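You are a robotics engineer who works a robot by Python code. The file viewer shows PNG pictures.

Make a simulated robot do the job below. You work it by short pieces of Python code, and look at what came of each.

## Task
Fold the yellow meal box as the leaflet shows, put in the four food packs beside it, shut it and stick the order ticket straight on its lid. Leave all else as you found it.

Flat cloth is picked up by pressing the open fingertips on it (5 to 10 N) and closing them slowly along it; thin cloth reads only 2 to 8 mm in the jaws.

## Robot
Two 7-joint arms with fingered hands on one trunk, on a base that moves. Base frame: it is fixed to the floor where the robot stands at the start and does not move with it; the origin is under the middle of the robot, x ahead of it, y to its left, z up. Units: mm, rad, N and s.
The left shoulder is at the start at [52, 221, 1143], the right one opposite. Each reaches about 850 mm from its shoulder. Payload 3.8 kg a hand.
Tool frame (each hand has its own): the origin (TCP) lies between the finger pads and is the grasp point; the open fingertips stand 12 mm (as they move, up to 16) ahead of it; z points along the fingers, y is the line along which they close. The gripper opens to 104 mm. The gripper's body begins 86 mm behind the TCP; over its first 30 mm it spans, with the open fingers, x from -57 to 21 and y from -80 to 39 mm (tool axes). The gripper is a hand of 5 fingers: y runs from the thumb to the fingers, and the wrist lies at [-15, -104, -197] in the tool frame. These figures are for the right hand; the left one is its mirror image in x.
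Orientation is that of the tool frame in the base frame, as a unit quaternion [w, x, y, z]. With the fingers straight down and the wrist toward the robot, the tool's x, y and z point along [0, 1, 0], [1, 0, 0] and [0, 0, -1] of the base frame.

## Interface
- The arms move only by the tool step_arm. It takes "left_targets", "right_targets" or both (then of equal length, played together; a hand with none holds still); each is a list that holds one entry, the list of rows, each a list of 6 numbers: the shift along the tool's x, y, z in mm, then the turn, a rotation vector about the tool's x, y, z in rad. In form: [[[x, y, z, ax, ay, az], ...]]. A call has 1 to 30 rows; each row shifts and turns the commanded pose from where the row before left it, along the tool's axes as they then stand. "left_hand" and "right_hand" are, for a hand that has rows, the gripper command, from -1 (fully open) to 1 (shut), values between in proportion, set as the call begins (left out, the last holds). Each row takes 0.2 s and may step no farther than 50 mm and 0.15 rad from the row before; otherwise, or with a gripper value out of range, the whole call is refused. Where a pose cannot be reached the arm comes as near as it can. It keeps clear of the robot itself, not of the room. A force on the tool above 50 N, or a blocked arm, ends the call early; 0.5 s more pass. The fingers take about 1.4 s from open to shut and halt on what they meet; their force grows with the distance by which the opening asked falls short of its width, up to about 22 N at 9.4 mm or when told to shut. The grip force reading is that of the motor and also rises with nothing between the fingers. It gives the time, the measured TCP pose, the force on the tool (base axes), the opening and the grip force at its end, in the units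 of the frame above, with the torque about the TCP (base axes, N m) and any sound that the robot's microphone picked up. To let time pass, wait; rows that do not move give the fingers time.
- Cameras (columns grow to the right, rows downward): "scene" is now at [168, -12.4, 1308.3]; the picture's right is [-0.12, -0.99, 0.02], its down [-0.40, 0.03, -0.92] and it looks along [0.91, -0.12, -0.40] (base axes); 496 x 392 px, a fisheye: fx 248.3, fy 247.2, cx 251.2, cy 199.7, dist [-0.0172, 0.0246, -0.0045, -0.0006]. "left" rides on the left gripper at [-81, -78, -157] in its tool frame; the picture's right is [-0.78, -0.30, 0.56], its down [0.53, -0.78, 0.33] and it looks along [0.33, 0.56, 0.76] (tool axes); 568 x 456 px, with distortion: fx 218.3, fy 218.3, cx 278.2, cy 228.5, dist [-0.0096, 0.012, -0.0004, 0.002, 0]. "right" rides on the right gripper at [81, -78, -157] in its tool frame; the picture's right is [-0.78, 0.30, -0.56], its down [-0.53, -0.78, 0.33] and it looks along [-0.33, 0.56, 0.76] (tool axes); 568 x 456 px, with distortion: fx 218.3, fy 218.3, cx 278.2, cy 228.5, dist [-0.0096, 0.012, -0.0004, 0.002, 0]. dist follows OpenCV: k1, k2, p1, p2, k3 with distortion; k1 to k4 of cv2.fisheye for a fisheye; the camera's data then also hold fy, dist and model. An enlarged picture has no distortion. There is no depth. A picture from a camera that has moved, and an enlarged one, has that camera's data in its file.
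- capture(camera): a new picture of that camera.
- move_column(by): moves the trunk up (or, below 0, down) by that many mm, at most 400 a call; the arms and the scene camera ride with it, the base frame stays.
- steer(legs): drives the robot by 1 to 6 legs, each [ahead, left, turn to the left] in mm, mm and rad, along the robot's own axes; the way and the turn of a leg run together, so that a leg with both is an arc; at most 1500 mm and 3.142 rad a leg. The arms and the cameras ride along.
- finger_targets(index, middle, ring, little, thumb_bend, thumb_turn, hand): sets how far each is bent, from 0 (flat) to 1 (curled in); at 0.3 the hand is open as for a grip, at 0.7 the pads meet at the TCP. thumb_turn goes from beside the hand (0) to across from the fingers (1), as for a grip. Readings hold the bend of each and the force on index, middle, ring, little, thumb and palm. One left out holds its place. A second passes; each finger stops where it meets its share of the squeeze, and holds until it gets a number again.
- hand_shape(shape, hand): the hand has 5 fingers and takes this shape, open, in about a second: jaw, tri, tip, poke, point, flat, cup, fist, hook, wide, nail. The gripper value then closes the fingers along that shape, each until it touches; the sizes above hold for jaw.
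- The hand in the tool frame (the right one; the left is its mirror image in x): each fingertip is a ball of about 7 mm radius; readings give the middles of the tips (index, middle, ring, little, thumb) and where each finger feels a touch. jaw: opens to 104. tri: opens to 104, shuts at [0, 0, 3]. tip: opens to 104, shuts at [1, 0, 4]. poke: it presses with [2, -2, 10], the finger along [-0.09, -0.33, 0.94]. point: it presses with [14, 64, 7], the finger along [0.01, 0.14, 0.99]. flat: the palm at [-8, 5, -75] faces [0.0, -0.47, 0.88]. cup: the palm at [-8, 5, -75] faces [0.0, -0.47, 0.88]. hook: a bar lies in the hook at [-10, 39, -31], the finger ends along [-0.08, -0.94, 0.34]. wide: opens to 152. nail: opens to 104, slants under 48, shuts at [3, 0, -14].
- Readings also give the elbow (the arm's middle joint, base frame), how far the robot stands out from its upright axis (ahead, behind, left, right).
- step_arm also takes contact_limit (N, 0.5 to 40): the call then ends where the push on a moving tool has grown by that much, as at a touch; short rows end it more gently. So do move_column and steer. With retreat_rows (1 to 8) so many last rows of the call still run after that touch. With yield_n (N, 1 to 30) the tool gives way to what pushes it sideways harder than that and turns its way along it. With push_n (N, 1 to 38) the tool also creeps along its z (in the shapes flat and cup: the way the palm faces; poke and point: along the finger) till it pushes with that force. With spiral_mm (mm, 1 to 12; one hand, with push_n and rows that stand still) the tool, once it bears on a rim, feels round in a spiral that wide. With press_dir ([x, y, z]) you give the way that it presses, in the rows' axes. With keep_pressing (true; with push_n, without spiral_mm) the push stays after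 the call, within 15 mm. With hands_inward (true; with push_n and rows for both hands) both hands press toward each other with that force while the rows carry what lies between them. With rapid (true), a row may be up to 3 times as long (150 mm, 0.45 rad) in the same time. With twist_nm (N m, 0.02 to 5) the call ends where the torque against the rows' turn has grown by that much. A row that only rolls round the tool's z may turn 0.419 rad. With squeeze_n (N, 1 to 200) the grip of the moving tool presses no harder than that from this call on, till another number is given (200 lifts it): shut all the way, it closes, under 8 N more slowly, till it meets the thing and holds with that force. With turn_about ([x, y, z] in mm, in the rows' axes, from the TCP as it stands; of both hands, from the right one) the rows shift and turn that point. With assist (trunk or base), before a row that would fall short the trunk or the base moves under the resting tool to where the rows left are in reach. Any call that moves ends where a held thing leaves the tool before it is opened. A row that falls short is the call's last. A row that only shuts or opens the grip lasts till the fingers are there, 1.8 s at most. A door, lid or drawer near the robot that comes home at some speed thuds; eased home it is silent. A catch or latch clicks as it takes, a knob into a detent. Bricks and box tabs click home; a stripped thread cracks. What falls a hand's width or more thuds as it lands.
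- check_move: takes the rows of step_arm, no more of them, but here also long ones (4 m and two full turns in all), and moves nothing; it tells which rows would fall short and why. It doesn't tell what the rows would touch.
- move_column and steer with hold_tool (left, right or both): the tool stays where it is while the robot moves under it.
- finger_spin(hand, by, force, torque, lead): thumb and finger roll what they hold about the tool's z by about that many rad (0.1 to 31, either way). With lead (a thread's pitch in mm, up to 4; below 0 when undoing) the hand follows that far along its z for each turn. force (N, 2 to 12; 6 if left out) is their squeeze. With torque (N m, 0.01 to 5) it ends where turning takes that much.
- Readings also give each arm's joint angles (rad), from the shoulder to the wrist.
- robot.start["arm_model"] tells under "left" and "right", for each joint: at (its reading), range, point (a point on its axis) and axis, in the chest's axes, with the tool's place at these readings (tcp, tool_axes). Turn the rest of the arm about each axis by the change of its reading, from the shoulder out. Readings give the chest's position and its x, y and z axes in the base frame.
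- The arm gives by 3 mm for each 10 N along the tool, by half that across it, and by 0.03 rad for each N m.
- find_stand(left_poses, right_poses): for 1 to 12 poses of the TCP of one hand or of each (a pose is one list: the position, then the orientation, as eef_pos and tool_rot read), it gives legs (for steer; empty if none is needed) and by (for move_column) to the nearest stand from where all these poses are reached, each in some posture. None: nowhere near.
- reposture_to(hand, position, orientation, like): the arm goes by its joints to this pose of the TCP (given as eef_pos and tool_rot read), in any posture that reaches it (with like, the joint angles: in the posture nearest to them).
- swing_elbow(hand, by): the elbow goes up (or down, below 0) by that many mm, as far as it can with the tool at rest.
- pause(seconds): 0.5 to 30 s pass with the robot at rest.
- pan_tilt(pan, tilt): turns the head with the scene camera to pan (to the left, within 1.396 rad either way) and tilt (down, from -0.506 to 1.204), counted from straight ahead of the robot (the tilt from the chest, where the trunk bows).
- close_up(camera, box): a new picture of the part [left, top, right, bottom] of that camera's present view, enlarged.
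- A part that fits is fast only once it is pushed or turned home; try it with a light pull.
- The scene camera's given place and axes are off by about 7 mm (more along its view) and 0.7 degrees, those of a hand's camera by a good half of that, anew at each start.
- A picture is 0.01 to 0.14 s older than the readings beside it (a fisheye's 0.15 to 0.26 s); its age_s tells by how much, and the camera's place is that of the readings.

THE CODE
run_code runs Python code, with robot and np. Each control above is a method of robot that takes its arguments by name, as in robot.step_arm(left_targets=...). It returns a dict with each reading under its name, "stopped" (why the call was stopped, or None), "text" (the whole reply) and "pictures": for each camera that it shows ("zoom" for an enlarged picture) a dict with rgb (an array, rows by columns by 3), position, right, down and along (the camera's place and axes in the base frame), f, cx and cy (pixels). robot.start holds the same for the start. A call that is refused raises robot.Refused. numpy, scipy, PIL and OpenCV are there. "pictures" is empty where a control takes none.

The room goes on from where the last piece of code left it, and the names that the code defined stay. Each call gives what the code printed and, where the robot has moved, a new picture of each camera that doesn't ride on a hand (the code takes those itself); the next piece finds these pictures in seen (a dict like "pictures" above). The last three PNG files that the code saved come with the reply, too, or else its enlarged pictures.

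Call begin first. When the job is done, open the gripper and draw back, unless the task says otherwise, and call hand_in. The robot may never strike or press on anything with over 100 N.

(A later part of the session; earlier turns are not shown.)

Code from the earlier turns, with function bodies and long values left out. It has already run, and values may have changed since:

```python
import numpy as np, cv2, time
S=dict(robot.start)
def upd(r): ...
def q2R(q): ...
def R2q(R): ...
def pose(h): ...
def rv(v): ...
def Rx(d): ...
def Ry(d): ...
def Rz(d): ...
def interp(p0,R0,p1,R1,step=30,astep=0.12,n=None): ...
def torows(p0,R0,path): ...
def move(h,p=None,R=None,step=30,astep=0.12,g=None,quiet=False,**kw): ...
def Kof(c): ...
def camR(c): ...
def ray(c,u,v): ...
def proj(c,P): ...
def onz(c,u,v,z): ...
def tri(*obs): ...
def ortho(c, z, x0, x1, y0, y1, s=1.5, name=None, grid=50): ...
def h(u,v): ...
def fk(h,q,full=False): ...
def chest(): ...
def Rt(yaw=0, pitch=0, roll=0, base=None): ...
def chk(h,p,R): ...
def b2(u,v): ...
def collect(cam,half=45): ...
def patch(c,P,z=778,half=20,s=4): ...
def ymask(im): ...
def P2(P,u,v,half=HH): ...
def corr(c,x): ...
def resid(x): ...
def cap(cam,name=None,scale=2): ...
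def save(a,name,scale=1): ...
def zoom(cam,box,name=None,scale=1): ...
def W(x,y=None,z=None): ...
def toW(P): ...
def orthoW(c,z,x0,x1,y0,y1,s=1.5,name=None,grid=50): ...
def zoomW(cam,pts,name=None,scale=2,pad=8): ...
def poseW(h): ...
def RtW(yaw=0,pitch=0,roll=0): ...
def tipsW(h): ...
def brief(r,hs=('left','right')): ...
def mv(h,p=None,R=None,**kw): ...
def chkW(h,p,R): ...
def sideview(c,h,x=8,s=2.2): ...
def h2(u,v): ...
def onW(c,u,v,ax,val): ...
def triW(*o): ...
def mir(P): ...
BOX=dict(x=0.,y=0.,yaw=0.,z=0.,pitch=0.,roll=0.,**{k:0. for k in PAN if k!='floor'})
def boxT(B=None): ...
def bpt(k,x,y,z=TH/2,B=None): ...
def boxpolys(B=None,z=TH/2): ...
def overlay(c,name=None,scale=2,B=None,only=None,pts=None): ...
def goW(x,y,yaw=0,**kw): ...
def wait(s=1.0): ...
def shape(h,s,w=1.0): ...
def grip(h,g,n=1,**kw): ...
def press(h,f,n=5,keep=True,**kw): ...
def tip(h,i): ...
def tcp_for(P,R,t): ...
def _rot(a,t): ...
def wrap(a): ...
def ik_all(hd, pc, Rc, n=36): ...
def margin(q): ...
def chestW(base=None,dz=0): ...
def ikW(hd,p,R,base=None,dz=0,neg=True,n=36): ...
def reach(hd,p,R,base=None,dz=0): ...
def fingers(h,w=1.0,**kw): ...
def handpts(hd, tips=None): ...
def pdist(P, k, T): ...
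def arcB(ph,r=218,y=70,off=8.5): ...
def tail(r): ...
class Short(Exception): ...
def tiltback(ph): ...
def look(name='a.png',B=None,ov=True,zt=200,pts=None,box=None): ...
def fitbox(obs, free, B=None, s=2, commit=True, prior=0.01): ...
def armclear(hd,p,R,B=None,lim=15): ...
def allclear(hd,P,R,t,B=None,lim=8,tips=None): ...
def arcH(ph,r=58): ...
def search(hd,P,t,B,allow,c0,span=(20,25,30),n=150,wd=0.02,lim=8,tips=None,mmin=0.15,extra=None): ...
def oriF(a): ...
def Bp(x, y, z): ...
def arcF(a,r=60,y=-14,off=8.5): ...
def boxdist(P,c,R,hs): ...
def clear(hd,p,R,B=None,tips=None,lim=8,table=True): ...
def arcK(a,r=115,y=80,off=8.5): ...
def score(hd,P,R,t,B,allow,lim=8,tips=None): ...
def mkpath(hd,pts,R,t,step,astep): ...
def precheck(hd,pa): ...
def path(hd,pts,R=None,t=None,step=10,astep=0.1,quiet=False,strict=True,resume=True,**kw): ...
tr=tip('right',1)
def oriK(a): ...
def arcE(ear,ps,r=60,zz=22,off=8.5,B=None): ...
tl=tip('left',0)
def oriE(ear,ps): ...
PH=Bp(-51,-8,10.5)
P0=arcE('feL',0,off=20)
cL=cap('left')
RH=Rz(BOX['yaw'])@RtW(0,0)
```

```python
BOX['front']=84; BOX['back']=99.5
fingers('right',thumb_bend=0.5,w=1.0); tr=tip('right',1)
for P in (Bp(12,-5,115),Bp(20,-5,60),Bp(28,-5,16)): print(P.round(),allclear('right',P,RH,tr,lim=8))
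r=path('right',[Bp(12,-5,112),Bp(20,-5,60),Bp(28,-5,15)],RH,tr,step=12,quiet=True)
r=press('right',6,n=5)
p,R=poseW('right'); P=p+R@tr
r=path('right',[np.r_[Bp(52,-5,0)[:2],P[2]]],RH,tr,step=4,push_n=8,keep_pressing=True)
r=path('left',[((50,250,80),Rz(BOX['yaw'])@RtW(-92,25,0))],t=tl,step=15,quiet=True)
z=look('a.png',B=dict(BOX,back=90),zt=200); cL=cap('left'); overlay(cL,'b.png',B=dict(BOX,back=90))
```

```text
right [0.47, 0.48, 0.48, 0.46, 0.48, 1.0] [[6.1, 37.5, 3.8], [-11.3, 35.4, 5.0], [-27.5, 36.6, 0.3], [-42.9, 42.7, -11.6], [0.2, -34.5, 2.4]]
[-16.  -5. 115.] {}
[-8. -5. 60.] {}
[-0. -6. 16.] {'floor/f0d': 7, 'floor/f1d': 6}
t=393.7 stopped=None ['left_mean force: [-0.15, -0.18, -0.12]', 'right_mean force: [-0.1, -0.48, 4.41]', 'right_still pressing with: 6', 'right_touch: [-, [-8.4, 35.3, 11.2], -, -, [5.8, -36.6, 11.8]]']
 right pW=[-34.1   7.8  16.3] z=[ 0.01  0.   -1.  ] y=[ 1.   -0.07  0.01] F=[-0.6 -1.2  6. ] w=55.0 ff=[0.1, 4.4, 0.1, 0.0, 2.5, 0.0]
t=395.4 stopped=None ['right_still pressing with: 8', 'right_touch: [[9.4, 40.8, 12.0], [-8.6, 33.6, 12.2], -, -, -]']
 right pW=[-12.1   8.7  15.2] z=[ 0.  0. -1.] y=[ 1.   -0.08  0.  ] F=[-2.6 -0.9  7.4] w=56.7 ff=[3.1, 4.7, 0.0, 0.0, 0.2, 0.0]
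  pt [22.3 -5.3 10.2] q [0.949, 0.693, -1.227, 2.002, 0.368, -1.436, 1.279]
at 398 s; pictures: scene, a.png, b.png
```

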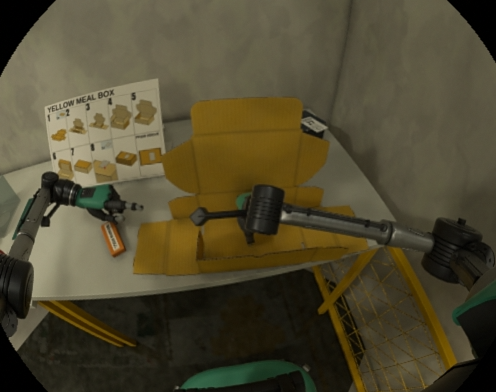

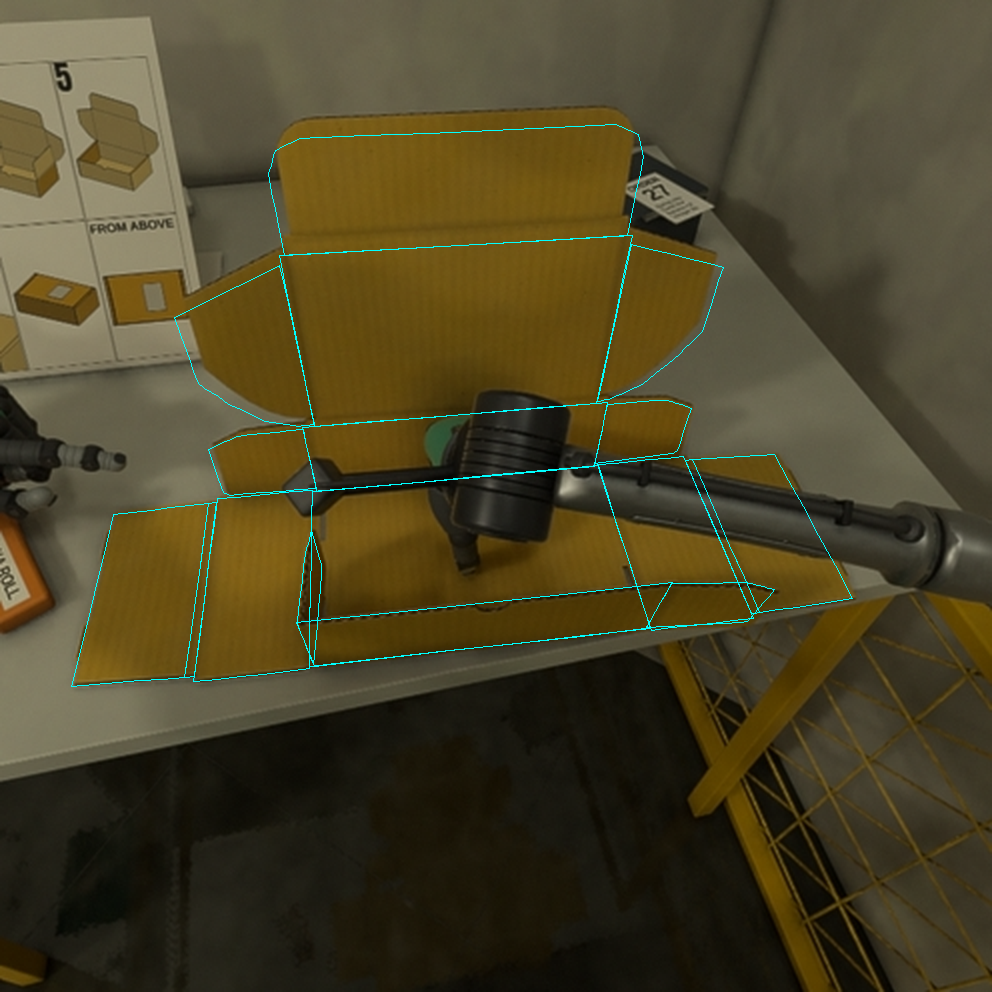

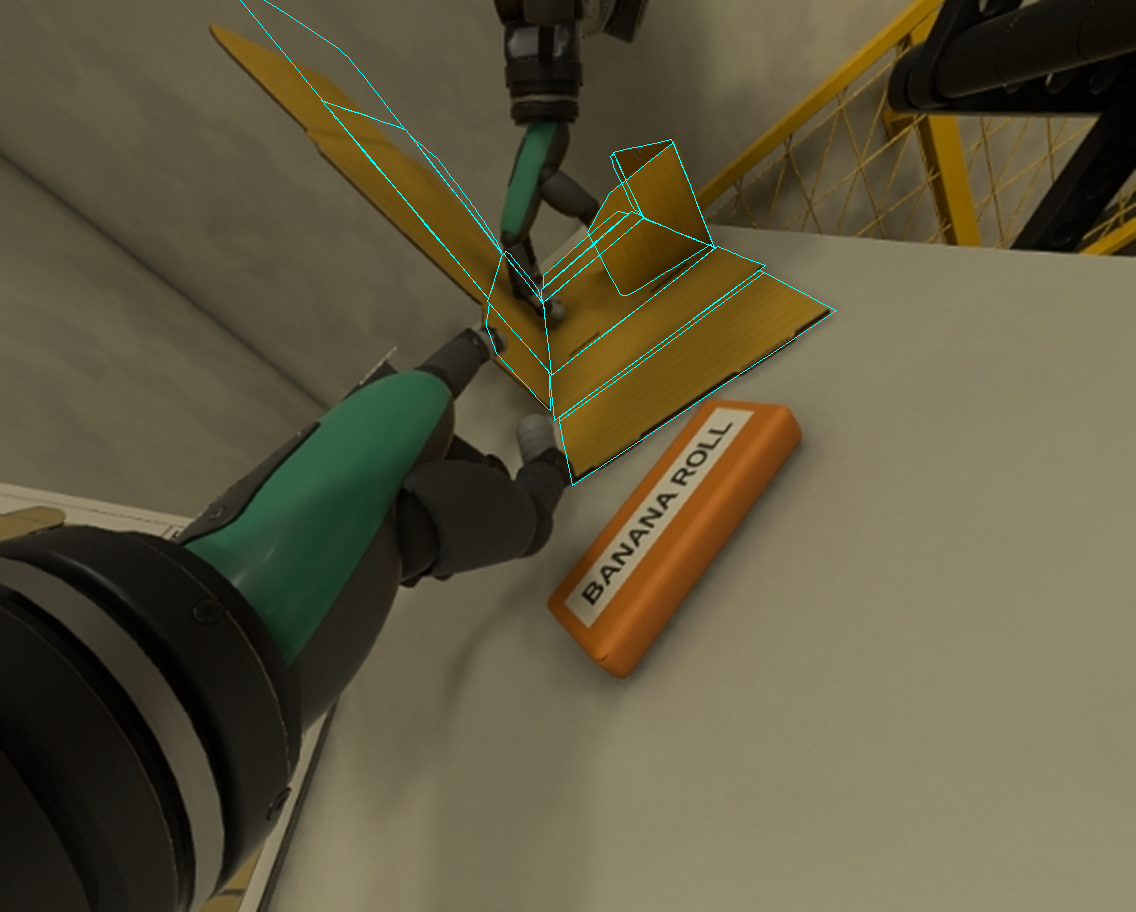

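```python
BOX.update(back=86,lid=-1)
for ps in (0,30,60,90,115,132):
    B=dict(BOX,beL=ps); R=oriE('beL',ps); P=arcE('beL',ps,zz=23); print(ps,P.round(),allclear('left',P,R,tl,B,lim=8),reach('left',tcp_for(P,R,tl),R)[:45],{k:v for k,v in clear('right',*poseW('right'),B).items() if 'beL' in k})
P0=arcE('beL',0,off=20,zz=23)
r=path('left',[(P0+[0,55,45],oriE('beL',0)),(P0+[0,30,8],oriE('beL',0)),(P0,oriE('beL',0))],t=tl,step=12,quiet=True)
r=path('left',[(arcE('beL',a,zz=23),oriE('beL',a)) for a in range(0,61,6)],t=tl,step=8)
z=look('a.png',B=dict(BOX,beL=60),box=[[-120,200,0],[80,200,100],[80,-50,100],[-120,-50,0]]); cL=cap('left'); overlay(cL,'b.png',B=dict(BOX,beL=60))
```

```text
0 [ 73. 174.  22.] {'beL/f0p': 2, 'beL/f0d': 0} D=610 wrist=[133. 379. 180.] m=0.55 q=[ 1.25  {}
30 [ 42. 173.  25.] {'beL/f0d': 0} D=559 wrist=[ 78. 383. 182.] m=0.79 q=[ 1.28  {}
60 [ 16. 156.  26.] {'beL/f0d': 0} D=509 wrist=[ 28. 369. 184.] m=0.91 q=[ 1.03  {}
90 [  1. 128.  27.] {'beL/f0d': -1} D=488 wrist=[  7. 341. 185.] m=0.98 q=[ 1.15  {}
115 [  2. 102.  27.] {'beL/f0d': -1} D=482 wrist=[  2. 315. 185.] m=0.95 q=[ 0.96  {}
132 [ 8. 85. 26.] {'beL/f0d': -1} D=486 wrist=[  6. 298. 184.] m=0.97 q=[ 0.97  {}
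t=403.8 stopped=None ['left_touch: [[-19.3, 99.3, -18.8], -, -, -, -]', 'right_still pressing with: 8', 'right_touch: [-, [-9.7, 37.0, 12.9], -, -, -]']
 left pW=[ 21.6 249.8  -6.8] z=[ 0.   -0.08 -1.  ] y=[ 0.07 -0.99  0.08] F=[1.  0.8 0.7] w=47.2 ff=[1.0, 0.0, 0.0, 0.1, 0.0, 0.0]
  pt [ 16.1 155.7  25.4] q [0.731, 0.621, -0.593, 1.414, 1.456, -1.353, -1.175]
at 404 s; pictures: scene, a.png, b.png
```

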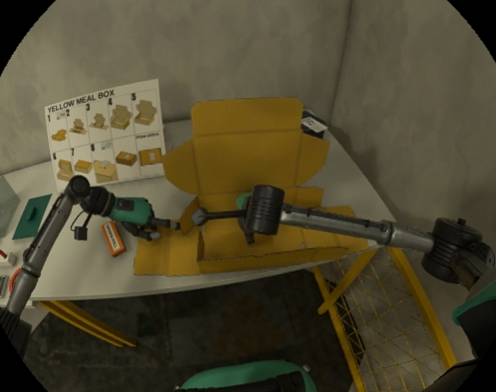

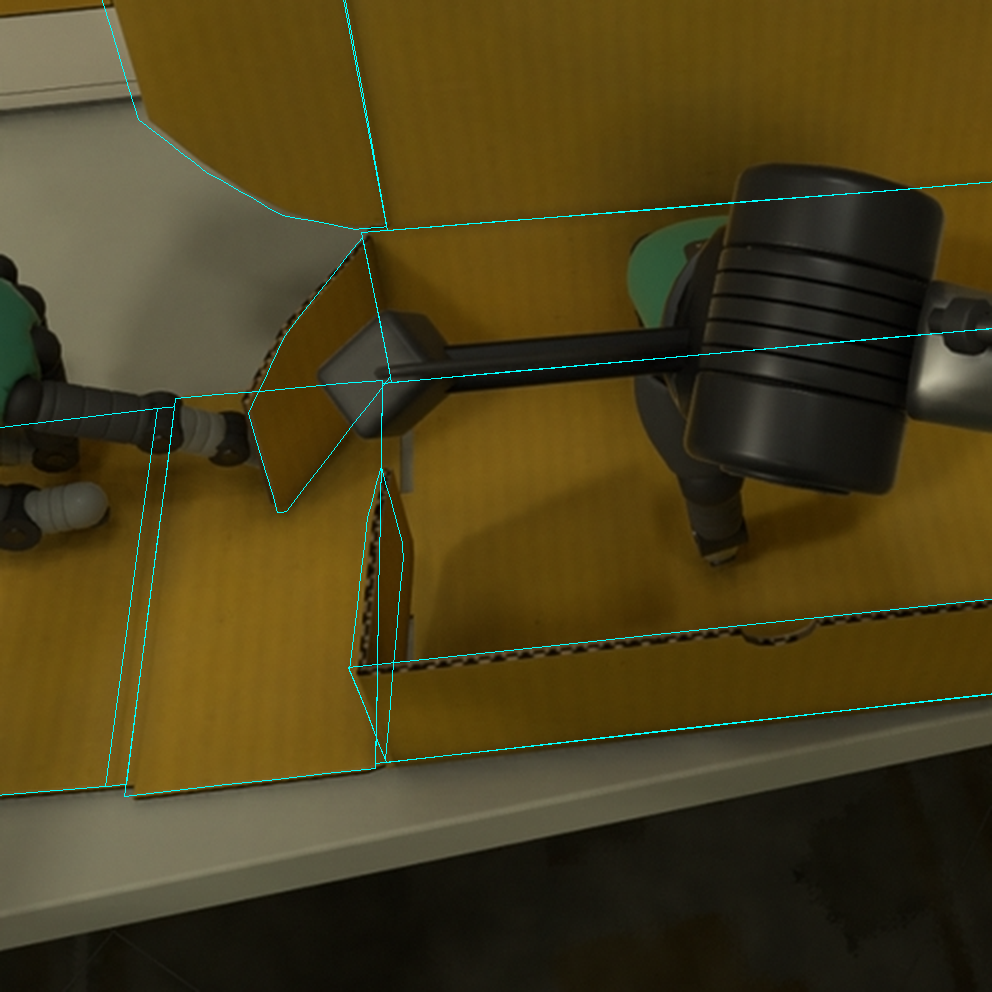

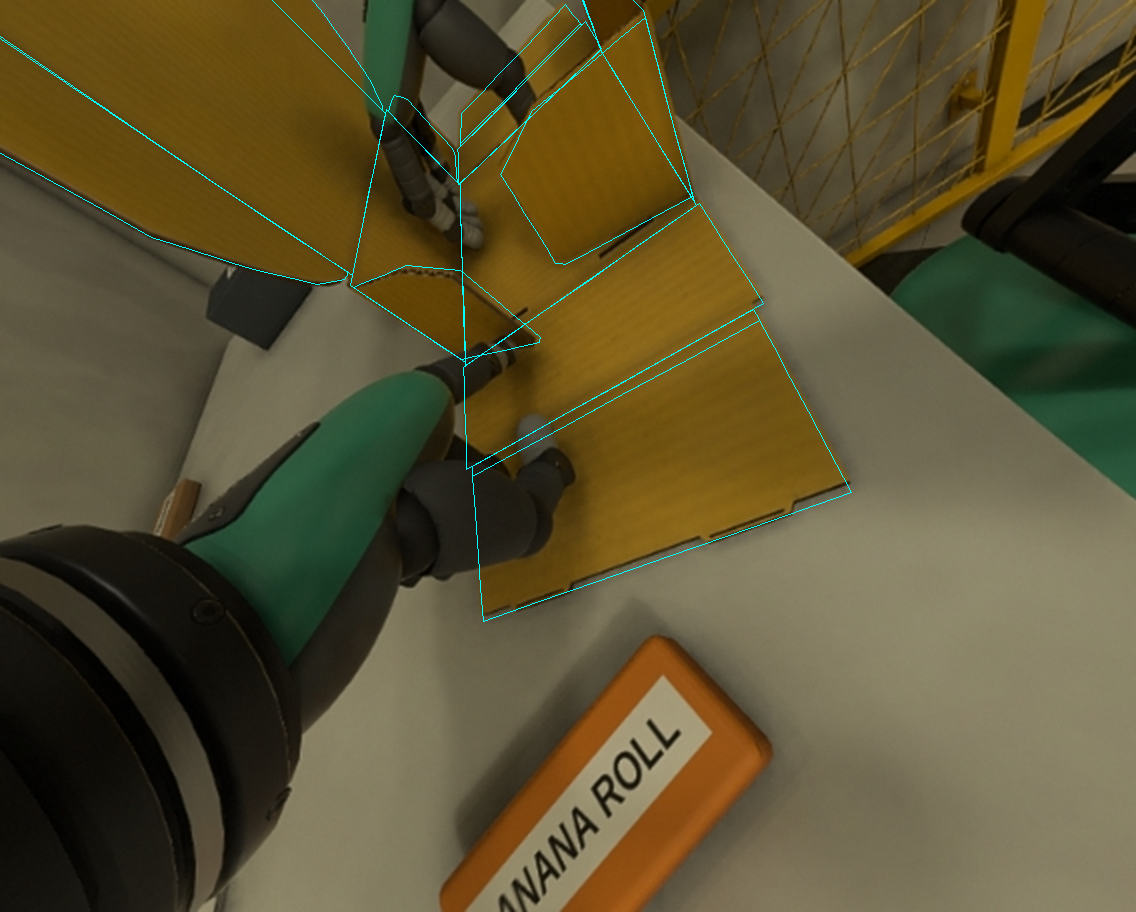

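```python
r=path('left',[(arcE('beL',a,zz=23),oriE('beL',a)) for a in list(range(66,127,6))+[129]],t=tl,step=8)
r=path('left',[(arcE('beL',a,zz=23),oriE('beL',a)) for a in range(120,69,-10)]+[(Bp(20,215,50),oriE('beL',70))],t=tl,step=10,quiet=True)
wait(1)
z=look('a.png',B=dict(BOX,beL=90),box=[[-120,200,0],[80,200,100],[80,-50,100],[-120,-50,0]]); cL=cap('left'); overlay(cL,'b.png',B=dict(BOX,beL=90))
```

```text
t=406.7 stopped=None ['left_touch: [[-5.8, 101.4, -18.3], -, -, -, -]', 'right_still pressing with: 8', 'right_touch: [-, [-8.9, 37.2, 13.0], -, -, -]']
 left pW=[  3.3 183.   -3.4] z=[ 0.01 -0.07 -1.  ] y=[ 0.14 -0.99  0.07] F=[-1.2  1.6  1.7] w=48.5 ff=[1.1, 0.0, 0.1, 0.0, 0.0, 0.1]
  pt [ 4.6 88.5 28.3] q [0.71, 0.574, -0.672, 1.56, 1.339, -1.251, -0.935]
at 412 s; pictures: scene, a.png, b.png
```

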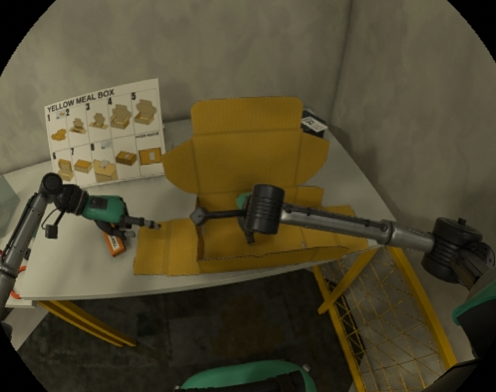

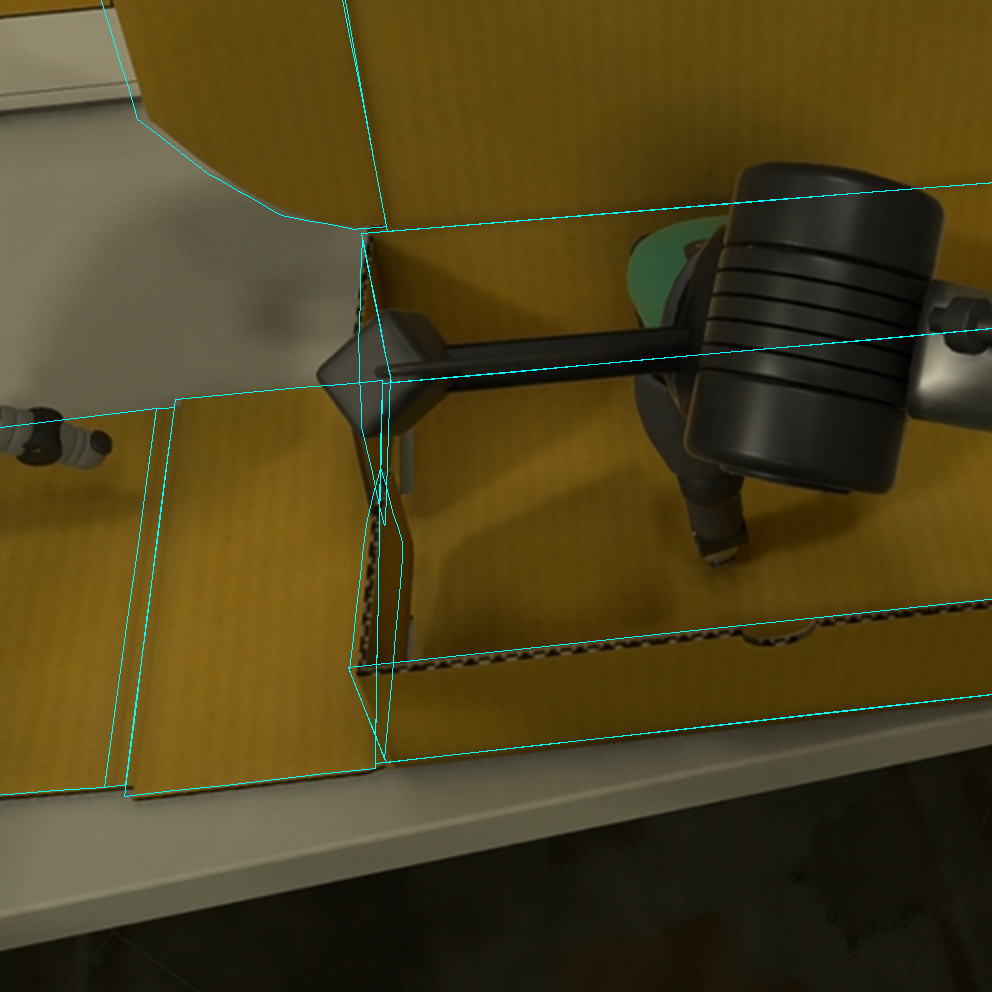

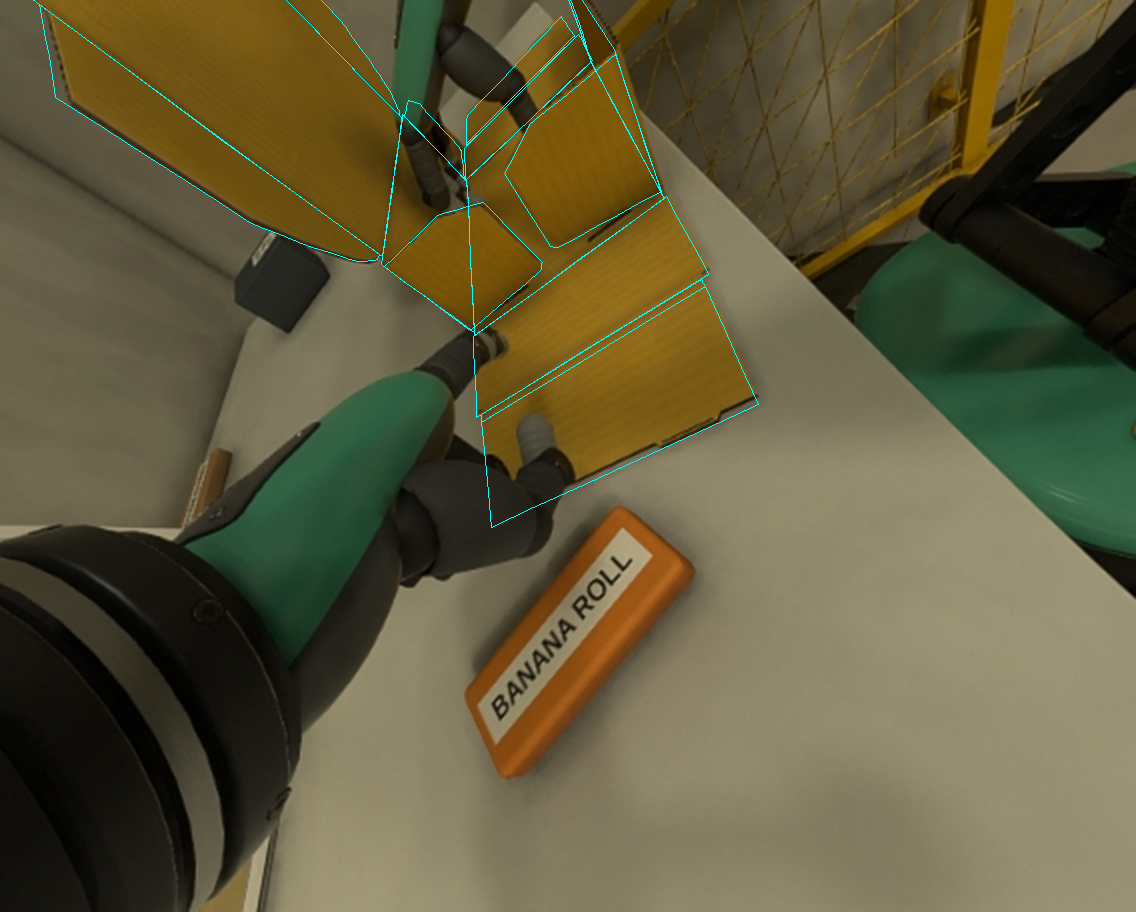

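```python
BOX.update(beL=85); BOX['y']-=2
p,R=poseW('right'); P=p+R@tr
r=path('right',[P+[0,0,6],P+[-25,0,8],P+[-35,0,115]],RH,tr,step=10,quiet=True)
r=path('right',[((-60,-160,140),RtW(45,10))],t=tr,step=20,quiet=True)
r=path('left',[((-20,230,130),RtW(-70,10))],t=tl,step=20,quiet=True)
goW(-465,100,14,hold_tool='both'); upd(robot.pan_tilt(pan=-0.42,tilt=0.75))
shape('right','point',0.5); fingers('right',index=0.0,w=1.5); tr=tip('right',0)
shape('left','jaw',0.5); fingers('left',index=0.47,middle=0.48,ring=0.48,little=0.45,thumb_bend=0.5,thumb_turn=1.0,w=1.5); tl=tip('left',1)
z=look('a.png',zt=300); print(S['left_joint angles'],S['right_joint angles'],toW(S['right_elbow']))
```

```text
base [-461.1  111.8] 14.0 None []
right point [[13.8, 63.0, -0.3], [-10.4, -7.0, -57.2], [-24.9, -9.3, -61.7], [-36.5, -10.2, -67.3], [18.2, 30.9, -27.1]]
right [0.0, 1.0, 1.0, 1.0, 0.98, 0.87] [[12.5, 96.3, -24.7], [-10.4, -7.0, -57.2], [-24.9, -9.4, -63.2], [-36.5, -10.2, -67.3], [18.2, 30.9, -27.1]]
left jaw [[-5.8, 57.7, 2.7], [11.0, 59.5, 4.0], [28.4, 60.6, -0.1], [42.5, 56.3, -17.2], [-0.6, -59.4, 1.1]]
left [0.48, 0.48, 0.48, 0.45, 0.5, 1.0] [[-6.4, 36.9, 4.3], [10.7, 36.0, 4.0], [26.8, 36.3, 1.0], [43.3, 42.3, -12.2], [0.3, -34.3, 3.5]]
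[0.66, 0.738, -0.534, 1.859, 1.513, -1.319, -0.831] [1.243, 2.382, -1.531, 2.454, 2.342, -0.49, -1.044] [-468.133 -353.958  453.5  ]
at 435 s; pictures: scene, a.png
```

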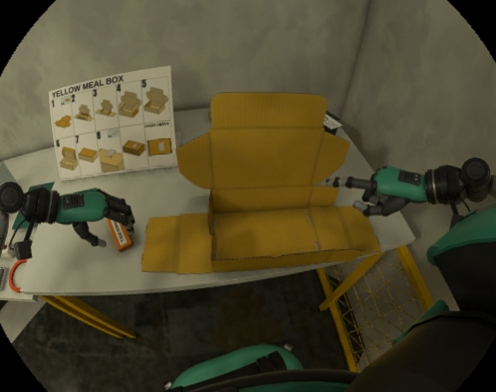

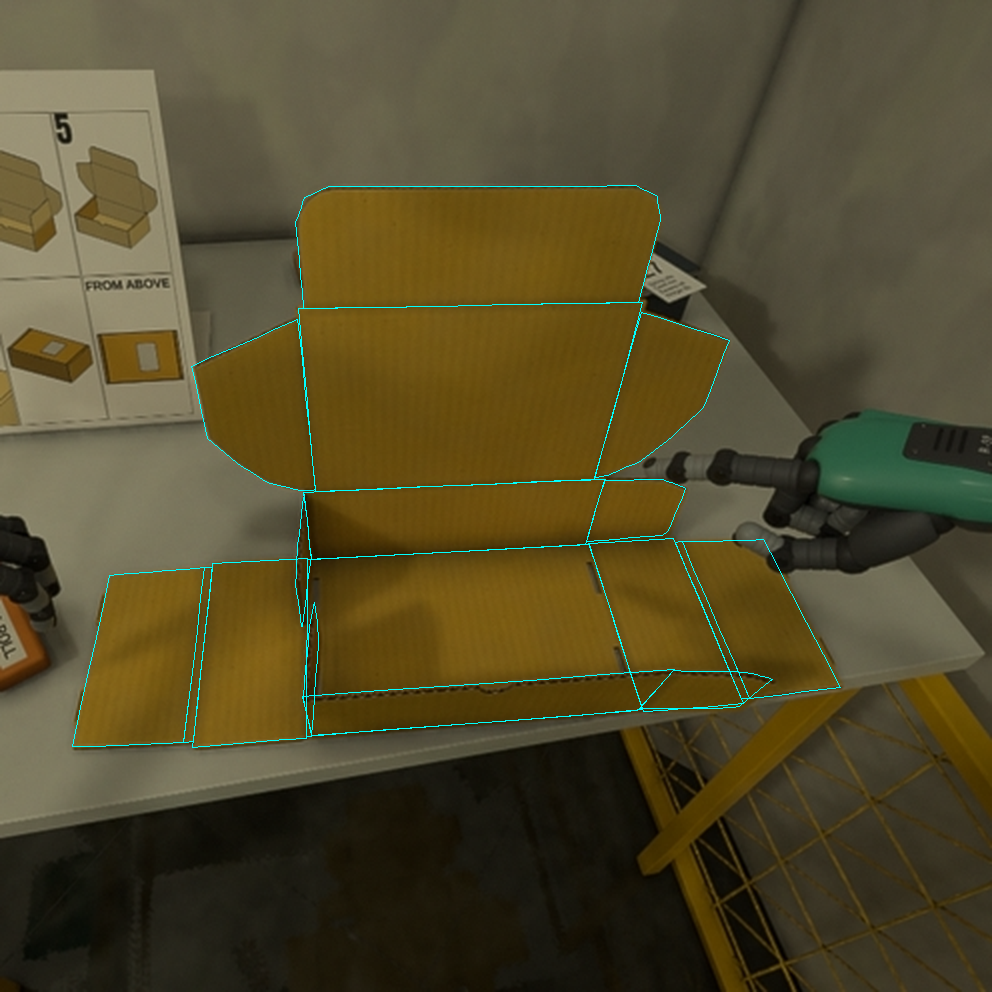

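```python
r=upd(robot.swing_elbow(hand='right',by=-250)); print(tail(r),toW(S['right_elbow']),S['right_joint angles'])
r=path('right',[((-60,-230,140),RtW(62,8))],t=tr,step=20,quiet=True); print(toW(S['right_elbow']),S['right_joint angles'])
RH=Rz(BOX['yaw'])@RtW(-3,0)
r=path('left',[(Bp(20,100,135),RtW(-25,0)),(Bp(25,10,120),RH),(Bp(35,10,60),RH),(Bp(48,10,15),RH)],t=tl,step=15,quiet=True)
r=press('left',9,n=6)
for ear in('feR','beR'):
  for ps in (0,30,60,90,115,132):
    B=dict(BOX,**{ear:ps}); R=oriE(ear,ps); P=arcE(ear,ps,zz=23); print(ear,ps,P.round(),allclear('right',P,R,tr,B,lim=8),reach('right',tcp_for(P,R,tr),R),{k:v for k,v in clear('left',*poseW('left'),B).items() if ear in k})
z=look('a.png',zt=300)
```

```text
['right hand out of reach, approached as far as the arm can: row 1'] [-495.538 -319.175  240.   ] [2.253, 2.559, -2.018, 2.452, 1.658, -1.154, -0.641]
[-463.13  -356.819  283.6  ] [2.112, 2.334, -1.927, 1.876, 2.058, -1.363, -1.321]
t=446.0 stopped=None ['left_mean force: [1.19, 0.5, 7.09]', 'left_still pressing with: 9', 'left_touch: [-, [8.9, 34.2, 11.1], -, -, [-4.6, -38.1, 11.2]]', 'right_mean force: [-0.22, 0.25, -0.24]']
 left pW=[-16.    1.1  15.9] z=[ 0.  0. -1.] y=[ 0.99 -0.13  0.  ] F=[1.7 2.1 8.2] w=56.4 ff=[0.0, 2.0, 0.0, 0.0, 6.9, 0.0]
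feR 0 [-130. -174.   22.] {'feR/f0p': 5, 'feR/f0d': 0} D=358 wrist=[-219. -368.  180.] m=0.40 q=[-0.69  0.25  0.97  2.11  1.49 -1.51 -1.35] el=[-521. -237.  169.] {}
feR 30 [ -99. -172.   25.] {'feR/f0d': 0} D=389 wrist=[-161. -377.  183.] m=0.48 q=[-0.67  0.5   0.88  1.99  1.58 -1.46 -1.36] el=[-479. -290.  185.] {}
feR 60 [ -72. -155.   28.] {'feR/f0d': 0} D=410 wrist=[-107. -367.  186.] m=0.52 q=[-0.63  0.71  0.76  1.9   1.66 -1.41 -1.39] el=[-434. -327.  204.] {}
feR 90 [ -58. -128.   29.] {'feR/f0d': 0} D=422 wrist=[ -65. -341.  187.] m=0.57 q=[-0.58  0.89  0.62  1.85  1.74 -1.35 -1.42] el=[-392. -349.  224.] {}
feR 115 [ -58. -101.   29.] {'feR/f0d': 0} D=419 wrist=[ -48. -315.  187.] m=0.62 q=[-0.47  0.89  0.52  1.86  1.7  -1.39 -1.4 ] el=[-375. -345.  213.] {}
feR 132 [-65. -85.  28.] {'feR/f0d': 0} D=413 wrist=[ -45. -298.  186.] m=0.60 q=[-0.43  0.88  0.48  1.88  1.67 -1.4  -1.39] el=[-371. -341.  207.] {}
beR 0 [  47. -187.   22.] {'beR/f0p': 3, 'beR/f0d': 0} D=562 wrist=[  78. -399.  180.] m=0.63 q=[ 0.67  1.31 -0.83  1.08  2.23 -1.36 -1.87] el=[-226. -349.  295.] {}
beR 30 [  17. -181.   25.] {'beR/f0d': 0} D=517 wrist=[  23. -395.  183.] m=0.68 q=[-0.19  1.23  0.15  1.37  2.02 -1.33 -1.66] el=[-293. -365.  270.] {}
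beR 60 [  -7. -160.   26.] {'beR/f0d': 0} D=470 wrist=[ -25. -373.  184.] m=0.67 q=[-0.43  1.01  0.5   1.62  1.81 -1.33 -1.46] el=[-350. -357.  233.] {}
beR 90 [ -17. -131.   27.] {'beR/f0d': 0} D=440 wrist=[ -41. -343.  185.] m=0.67 q=[-0.48  0.94  0.54  1.76  1.74 -1.3  -1.35] el=[-368. -351.  222.] {}
beR 115 [ -13. -105.   27.] {'beR/f0d': 0} D=425 wrist=[ -42. -317.  185.] m=0.68 q=[-0.45  0.91  0.5   1.83  1.68 -1.27 -1.26] el=[-369. -345.  213.] {}
beR 132 [ -4. -89.  26.] {'beR/f0d': 0} D=421 wrist=[ -37. -300.  185.] m=0.67 q=[-0.4   0.9   0.45  1.85  1.64 -1.25 -1.21] el=[-363. -342.  207.] {}
at 446 s; pictures: scene, a.png
```

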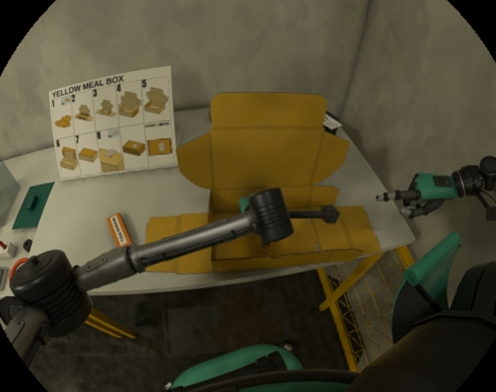

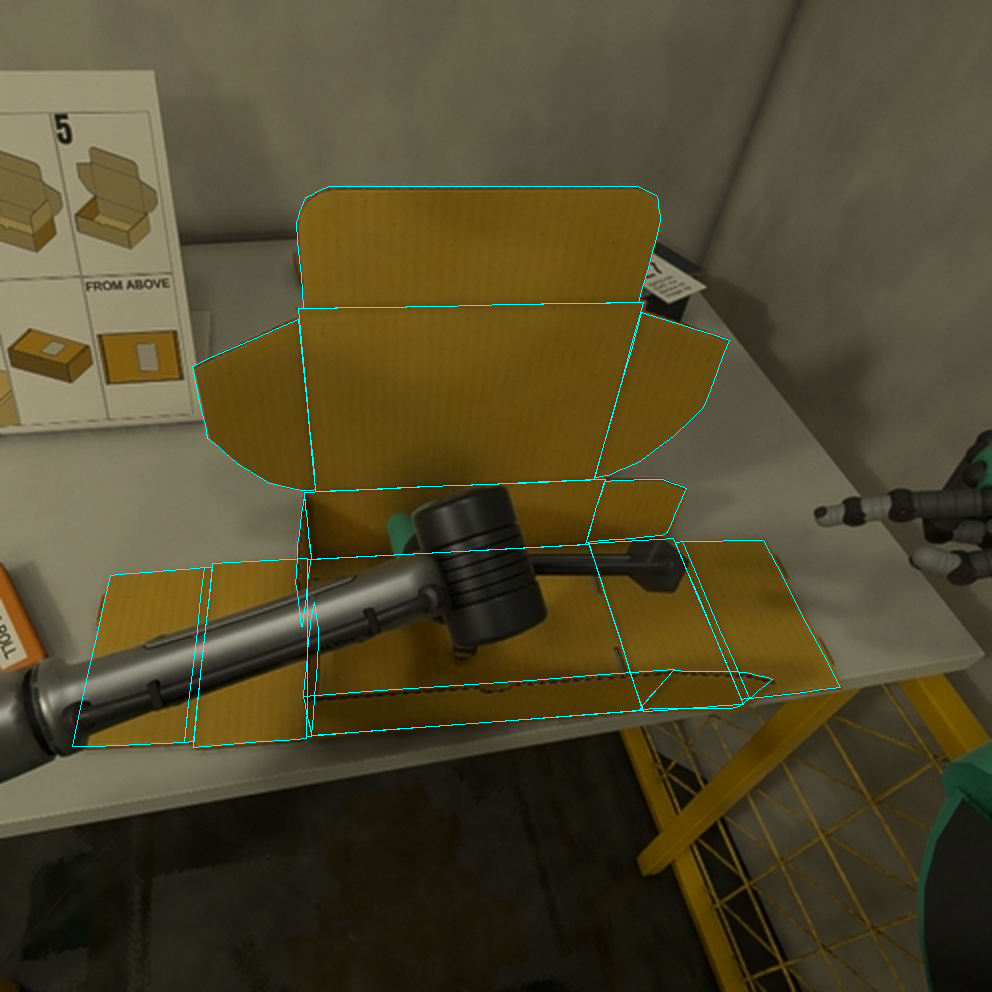

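```python
P0=arcE('feR',0,off=22,zz=23)
r=path('right',[(P0+[0,-35,95],oriE('feR',0)),(P0+[0,-20,15],oriE('feR',0)),(P0,oriE('feR',0))],t=tr,step=15)
r=path('right',[(arcE('feR',a,zz=21),oriE('feR',a)) for a in range(-6,67,6)],t=tr,step=8)
z=look('a.png',B=dict(BOX,feR=66),box=[[-120,-220,0],[80,-220,100],[80,50,100],[-120,50,0]]); cR=cap('right'); overlay(cR,'b.png',B=dict(BOX,feR=66)); print(toW(S['right_elbow']))
```

```text
(resumed)
t=450.2 stopped=None ['left_still pressing with: 9', 'left_touch: [-, [9.1, 34.3, 11.0], -, -, -]']
 right pW=[-182.6 -257.6  -10.8] z=[ 0.04  0.05 -1.  ] y=[0.53 0.85 0.06] F=[ 0.4 -0.8 -0.3] w=51.1 ff=[0.0, 0.0, 0.0, 0.1, 0.0, 0.0]
  pt [-143.4 -170.6   19.9] q [1.58, 2.379, -2.166, 2.129, 2.187, -0.716, -1.606]
t=453.5 stopped=None ['left_still pressing with: 9', 'left_touch: [[-9.0, 39.4, 12.5], -, -, -, [-5.8, -26.0, 11.4]]', 'right_touch: [[12.7, 100.7, -20.2], -, -, -, -]']
 right pW=[ -81.1 -247.3   -5.6] z=[ 0.02  0.07 -1.  ] y=[0.27 0.96 0.07] F=[-0.  -1.  -1.1] w=47.7 ff=[0.5, 0.0, 0.1, 0.0, 0.0, 0.0]
  pt [ -67.9 -153.1   26.1] q [1.712, 1.967, -2.128, 1.859, 2.264, -0.894, -1.63]
[-378.47  -387.503  354.8  ]
at 454 s; pictures: scene, a.png, b.png
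```

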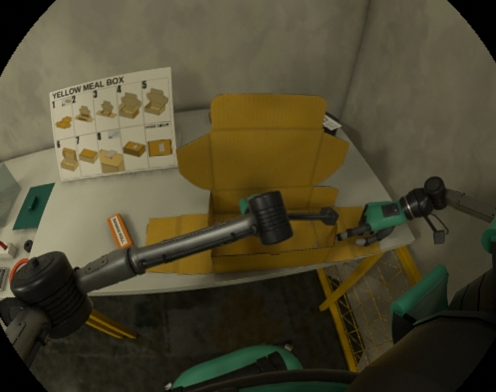

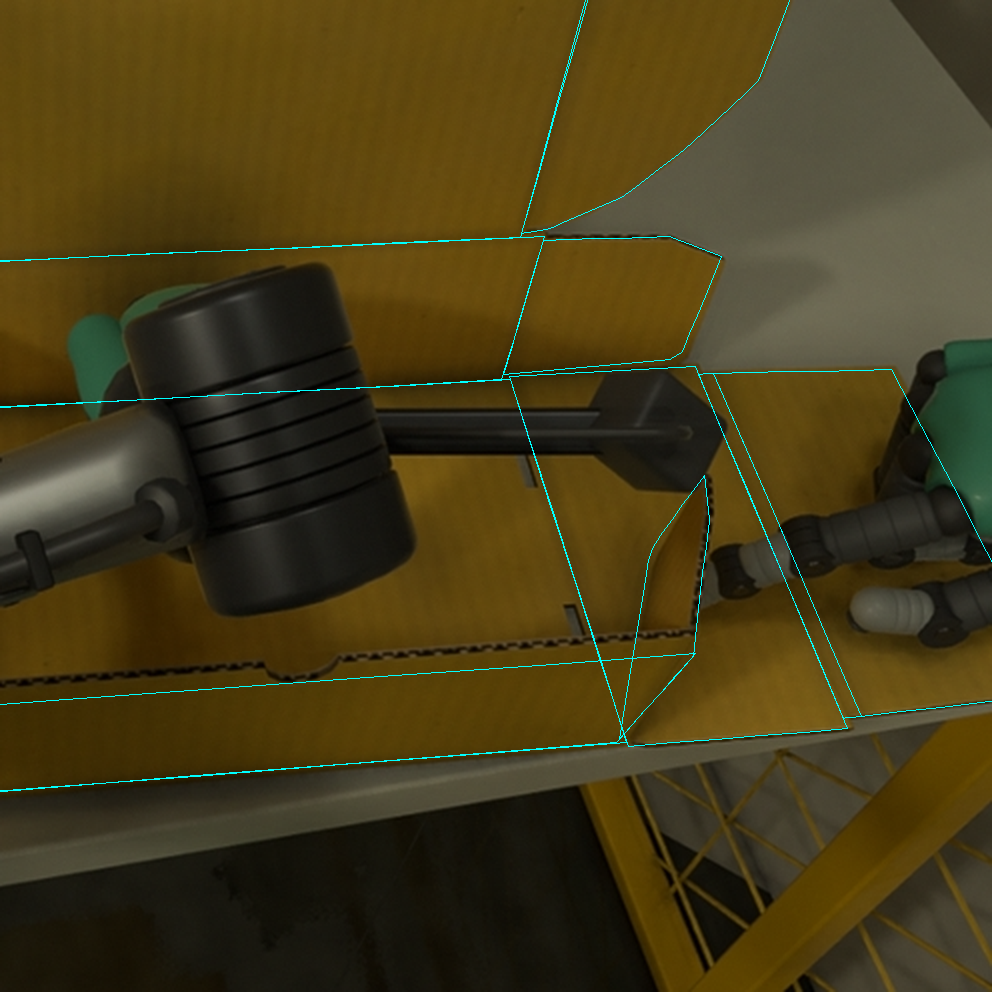

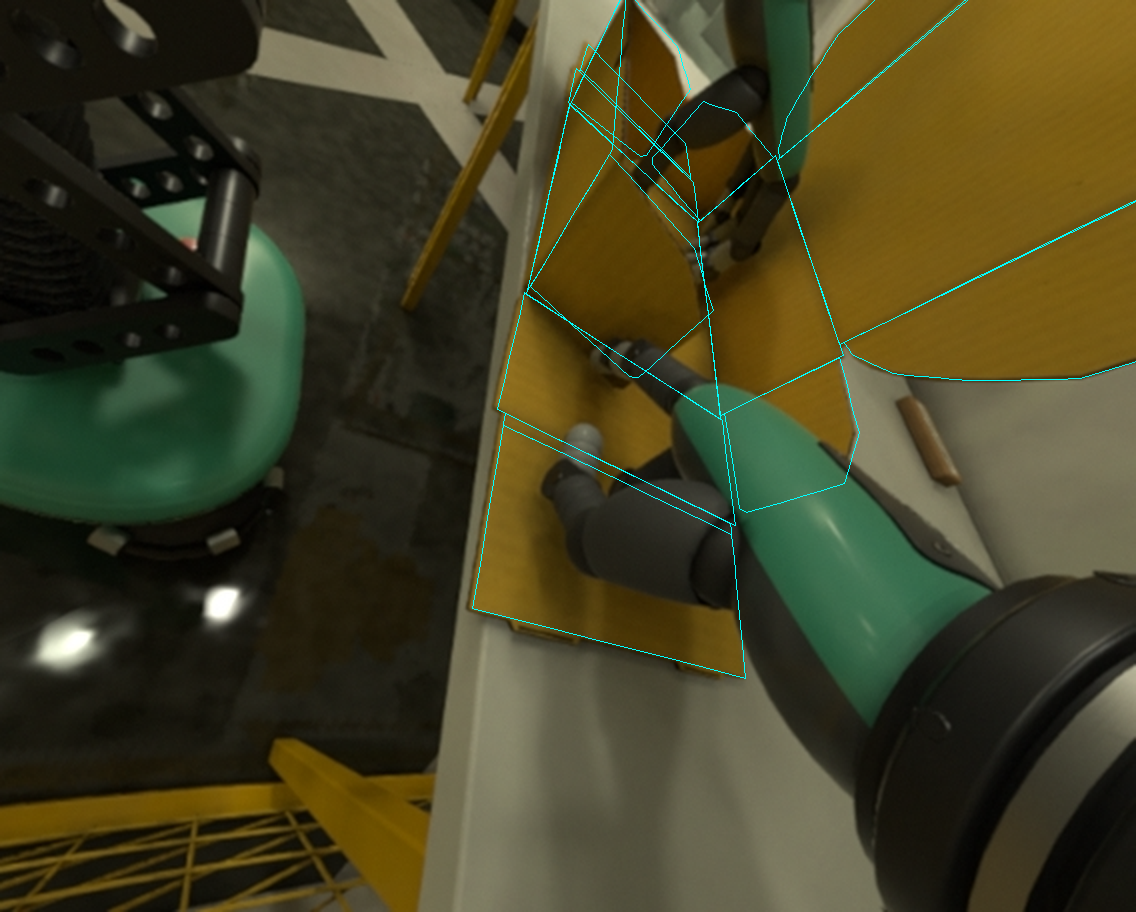

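```python
BOX['front']=88
r=path('right',[(arcE('feR',a,zz=23),oriE('feR',a)) for a in list(range(72,127,6))+[131]],t=tr,step=8)
z=look('a.png',B=dict(BOX,feR=128),box=[[-120,-220,0],[80,-220,100],[80,50,100],[-120,50,0]])
r=path('right',[(arcE('feR',a,zz=23),oriE('feR',a)) for a in range(120,69,-10)]+[(Bp(-20,-215,45),oriE('feR',80))],t=tr,step=10,quiet=True)
P0=arcE('beR',0,off=20,zz=23)
r=path('right',[(Bp(30,-222,45),oriE('beR',30)),(P0+[0,-35,12],oriE('beR',10)),(P0,oriE('beR',0))],t=tr,step=12); print(toW(S['right_elbow']),S['stands out'])
r=path('right',[(arcE('beR',a,zz=23),oriE('beR',a)) for a in range(-3,67,6)],t=tr,step=8)
z=look('b.png',B=dict(BOX,feR=90,beR=63),box=[[-120,-220,0],[80,-220,100],[80,50,100],[-120,50,0]])
```

```text
(resumed)
t=457.6 stopped=None ['left_still pressing with: 9', 'left_touch: [-, [10.1, 34.4, 12.2], -, -, [-4.0, -25.8, 10.8]]', 'right_touch: [[19.1, 101.0, -21.2], -, -, -, -]']
 right pW=[ -53.8 -179.6   -7.4] z=[ 0.    0.07 -1.  ] y=[0.03 1.   0.07] F=[ 0.2 -1.  -1.2] w=48.0 ff=[0.8, 0.0, 0.0, 0.1, 0.0, 0.0]
  pt [-63.1 -84.9  24. ] q [1.71, 1.733, -2.131, 1.857, 2.26, -0.89, -1.637]
t=465.9 stopped=None ['left_still pressing with: 9', 'left_touch: [-, [9.2, 35.5, 11.5], -, -, [-2.9, -25.5, 11.6]]']
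 right pW=[  72.6 -279.5  -11.2] z=[ 0.    0.07 -1.  ] y=[-0.02  1.    0.07] F=[0.8 0.2 0.1] w=50.8 ff=[0.1, 0.0, 0.0, 0.0, 0.0, 0.1]
  pt [  58.4 -185.3   19.8] q [1.491, 1.285, -1.96, 0.99, 2.62, -1.262, -2.026]
[-192.586 -334.131  337.7  ] [488.0, 379.0, 339.0, 685.0]
(resumed)
(resumed)
(resumed)
(resumed)
t=474.0 stopped=None ['left_still pressing with: 9', 'left_touch: [-, [8.2, 35.2, 12.4], -, -, [-4.8, -25.1, 11.4]]', 'right_touch: [[20.9, 102.9, -24.6], -, -, -, -]']
 right pW=[ -16.3 -252.    -4.4] z=[ 0.01  0.07 -1.  ] y=[0.22 0.97 0.07] F=[-0.4  0.4 -0.1] w=50.2 ff=[0.6, 0.1, 0.0, 0.0, 0.0, 0.0]
  pt [  -8.  -157.1   26.7] q [1.477, 1.709, -1.92, 1.625, 2.456, -0.913, -1.737]
at 475 s; pictures: scene, a.png, b.png
```

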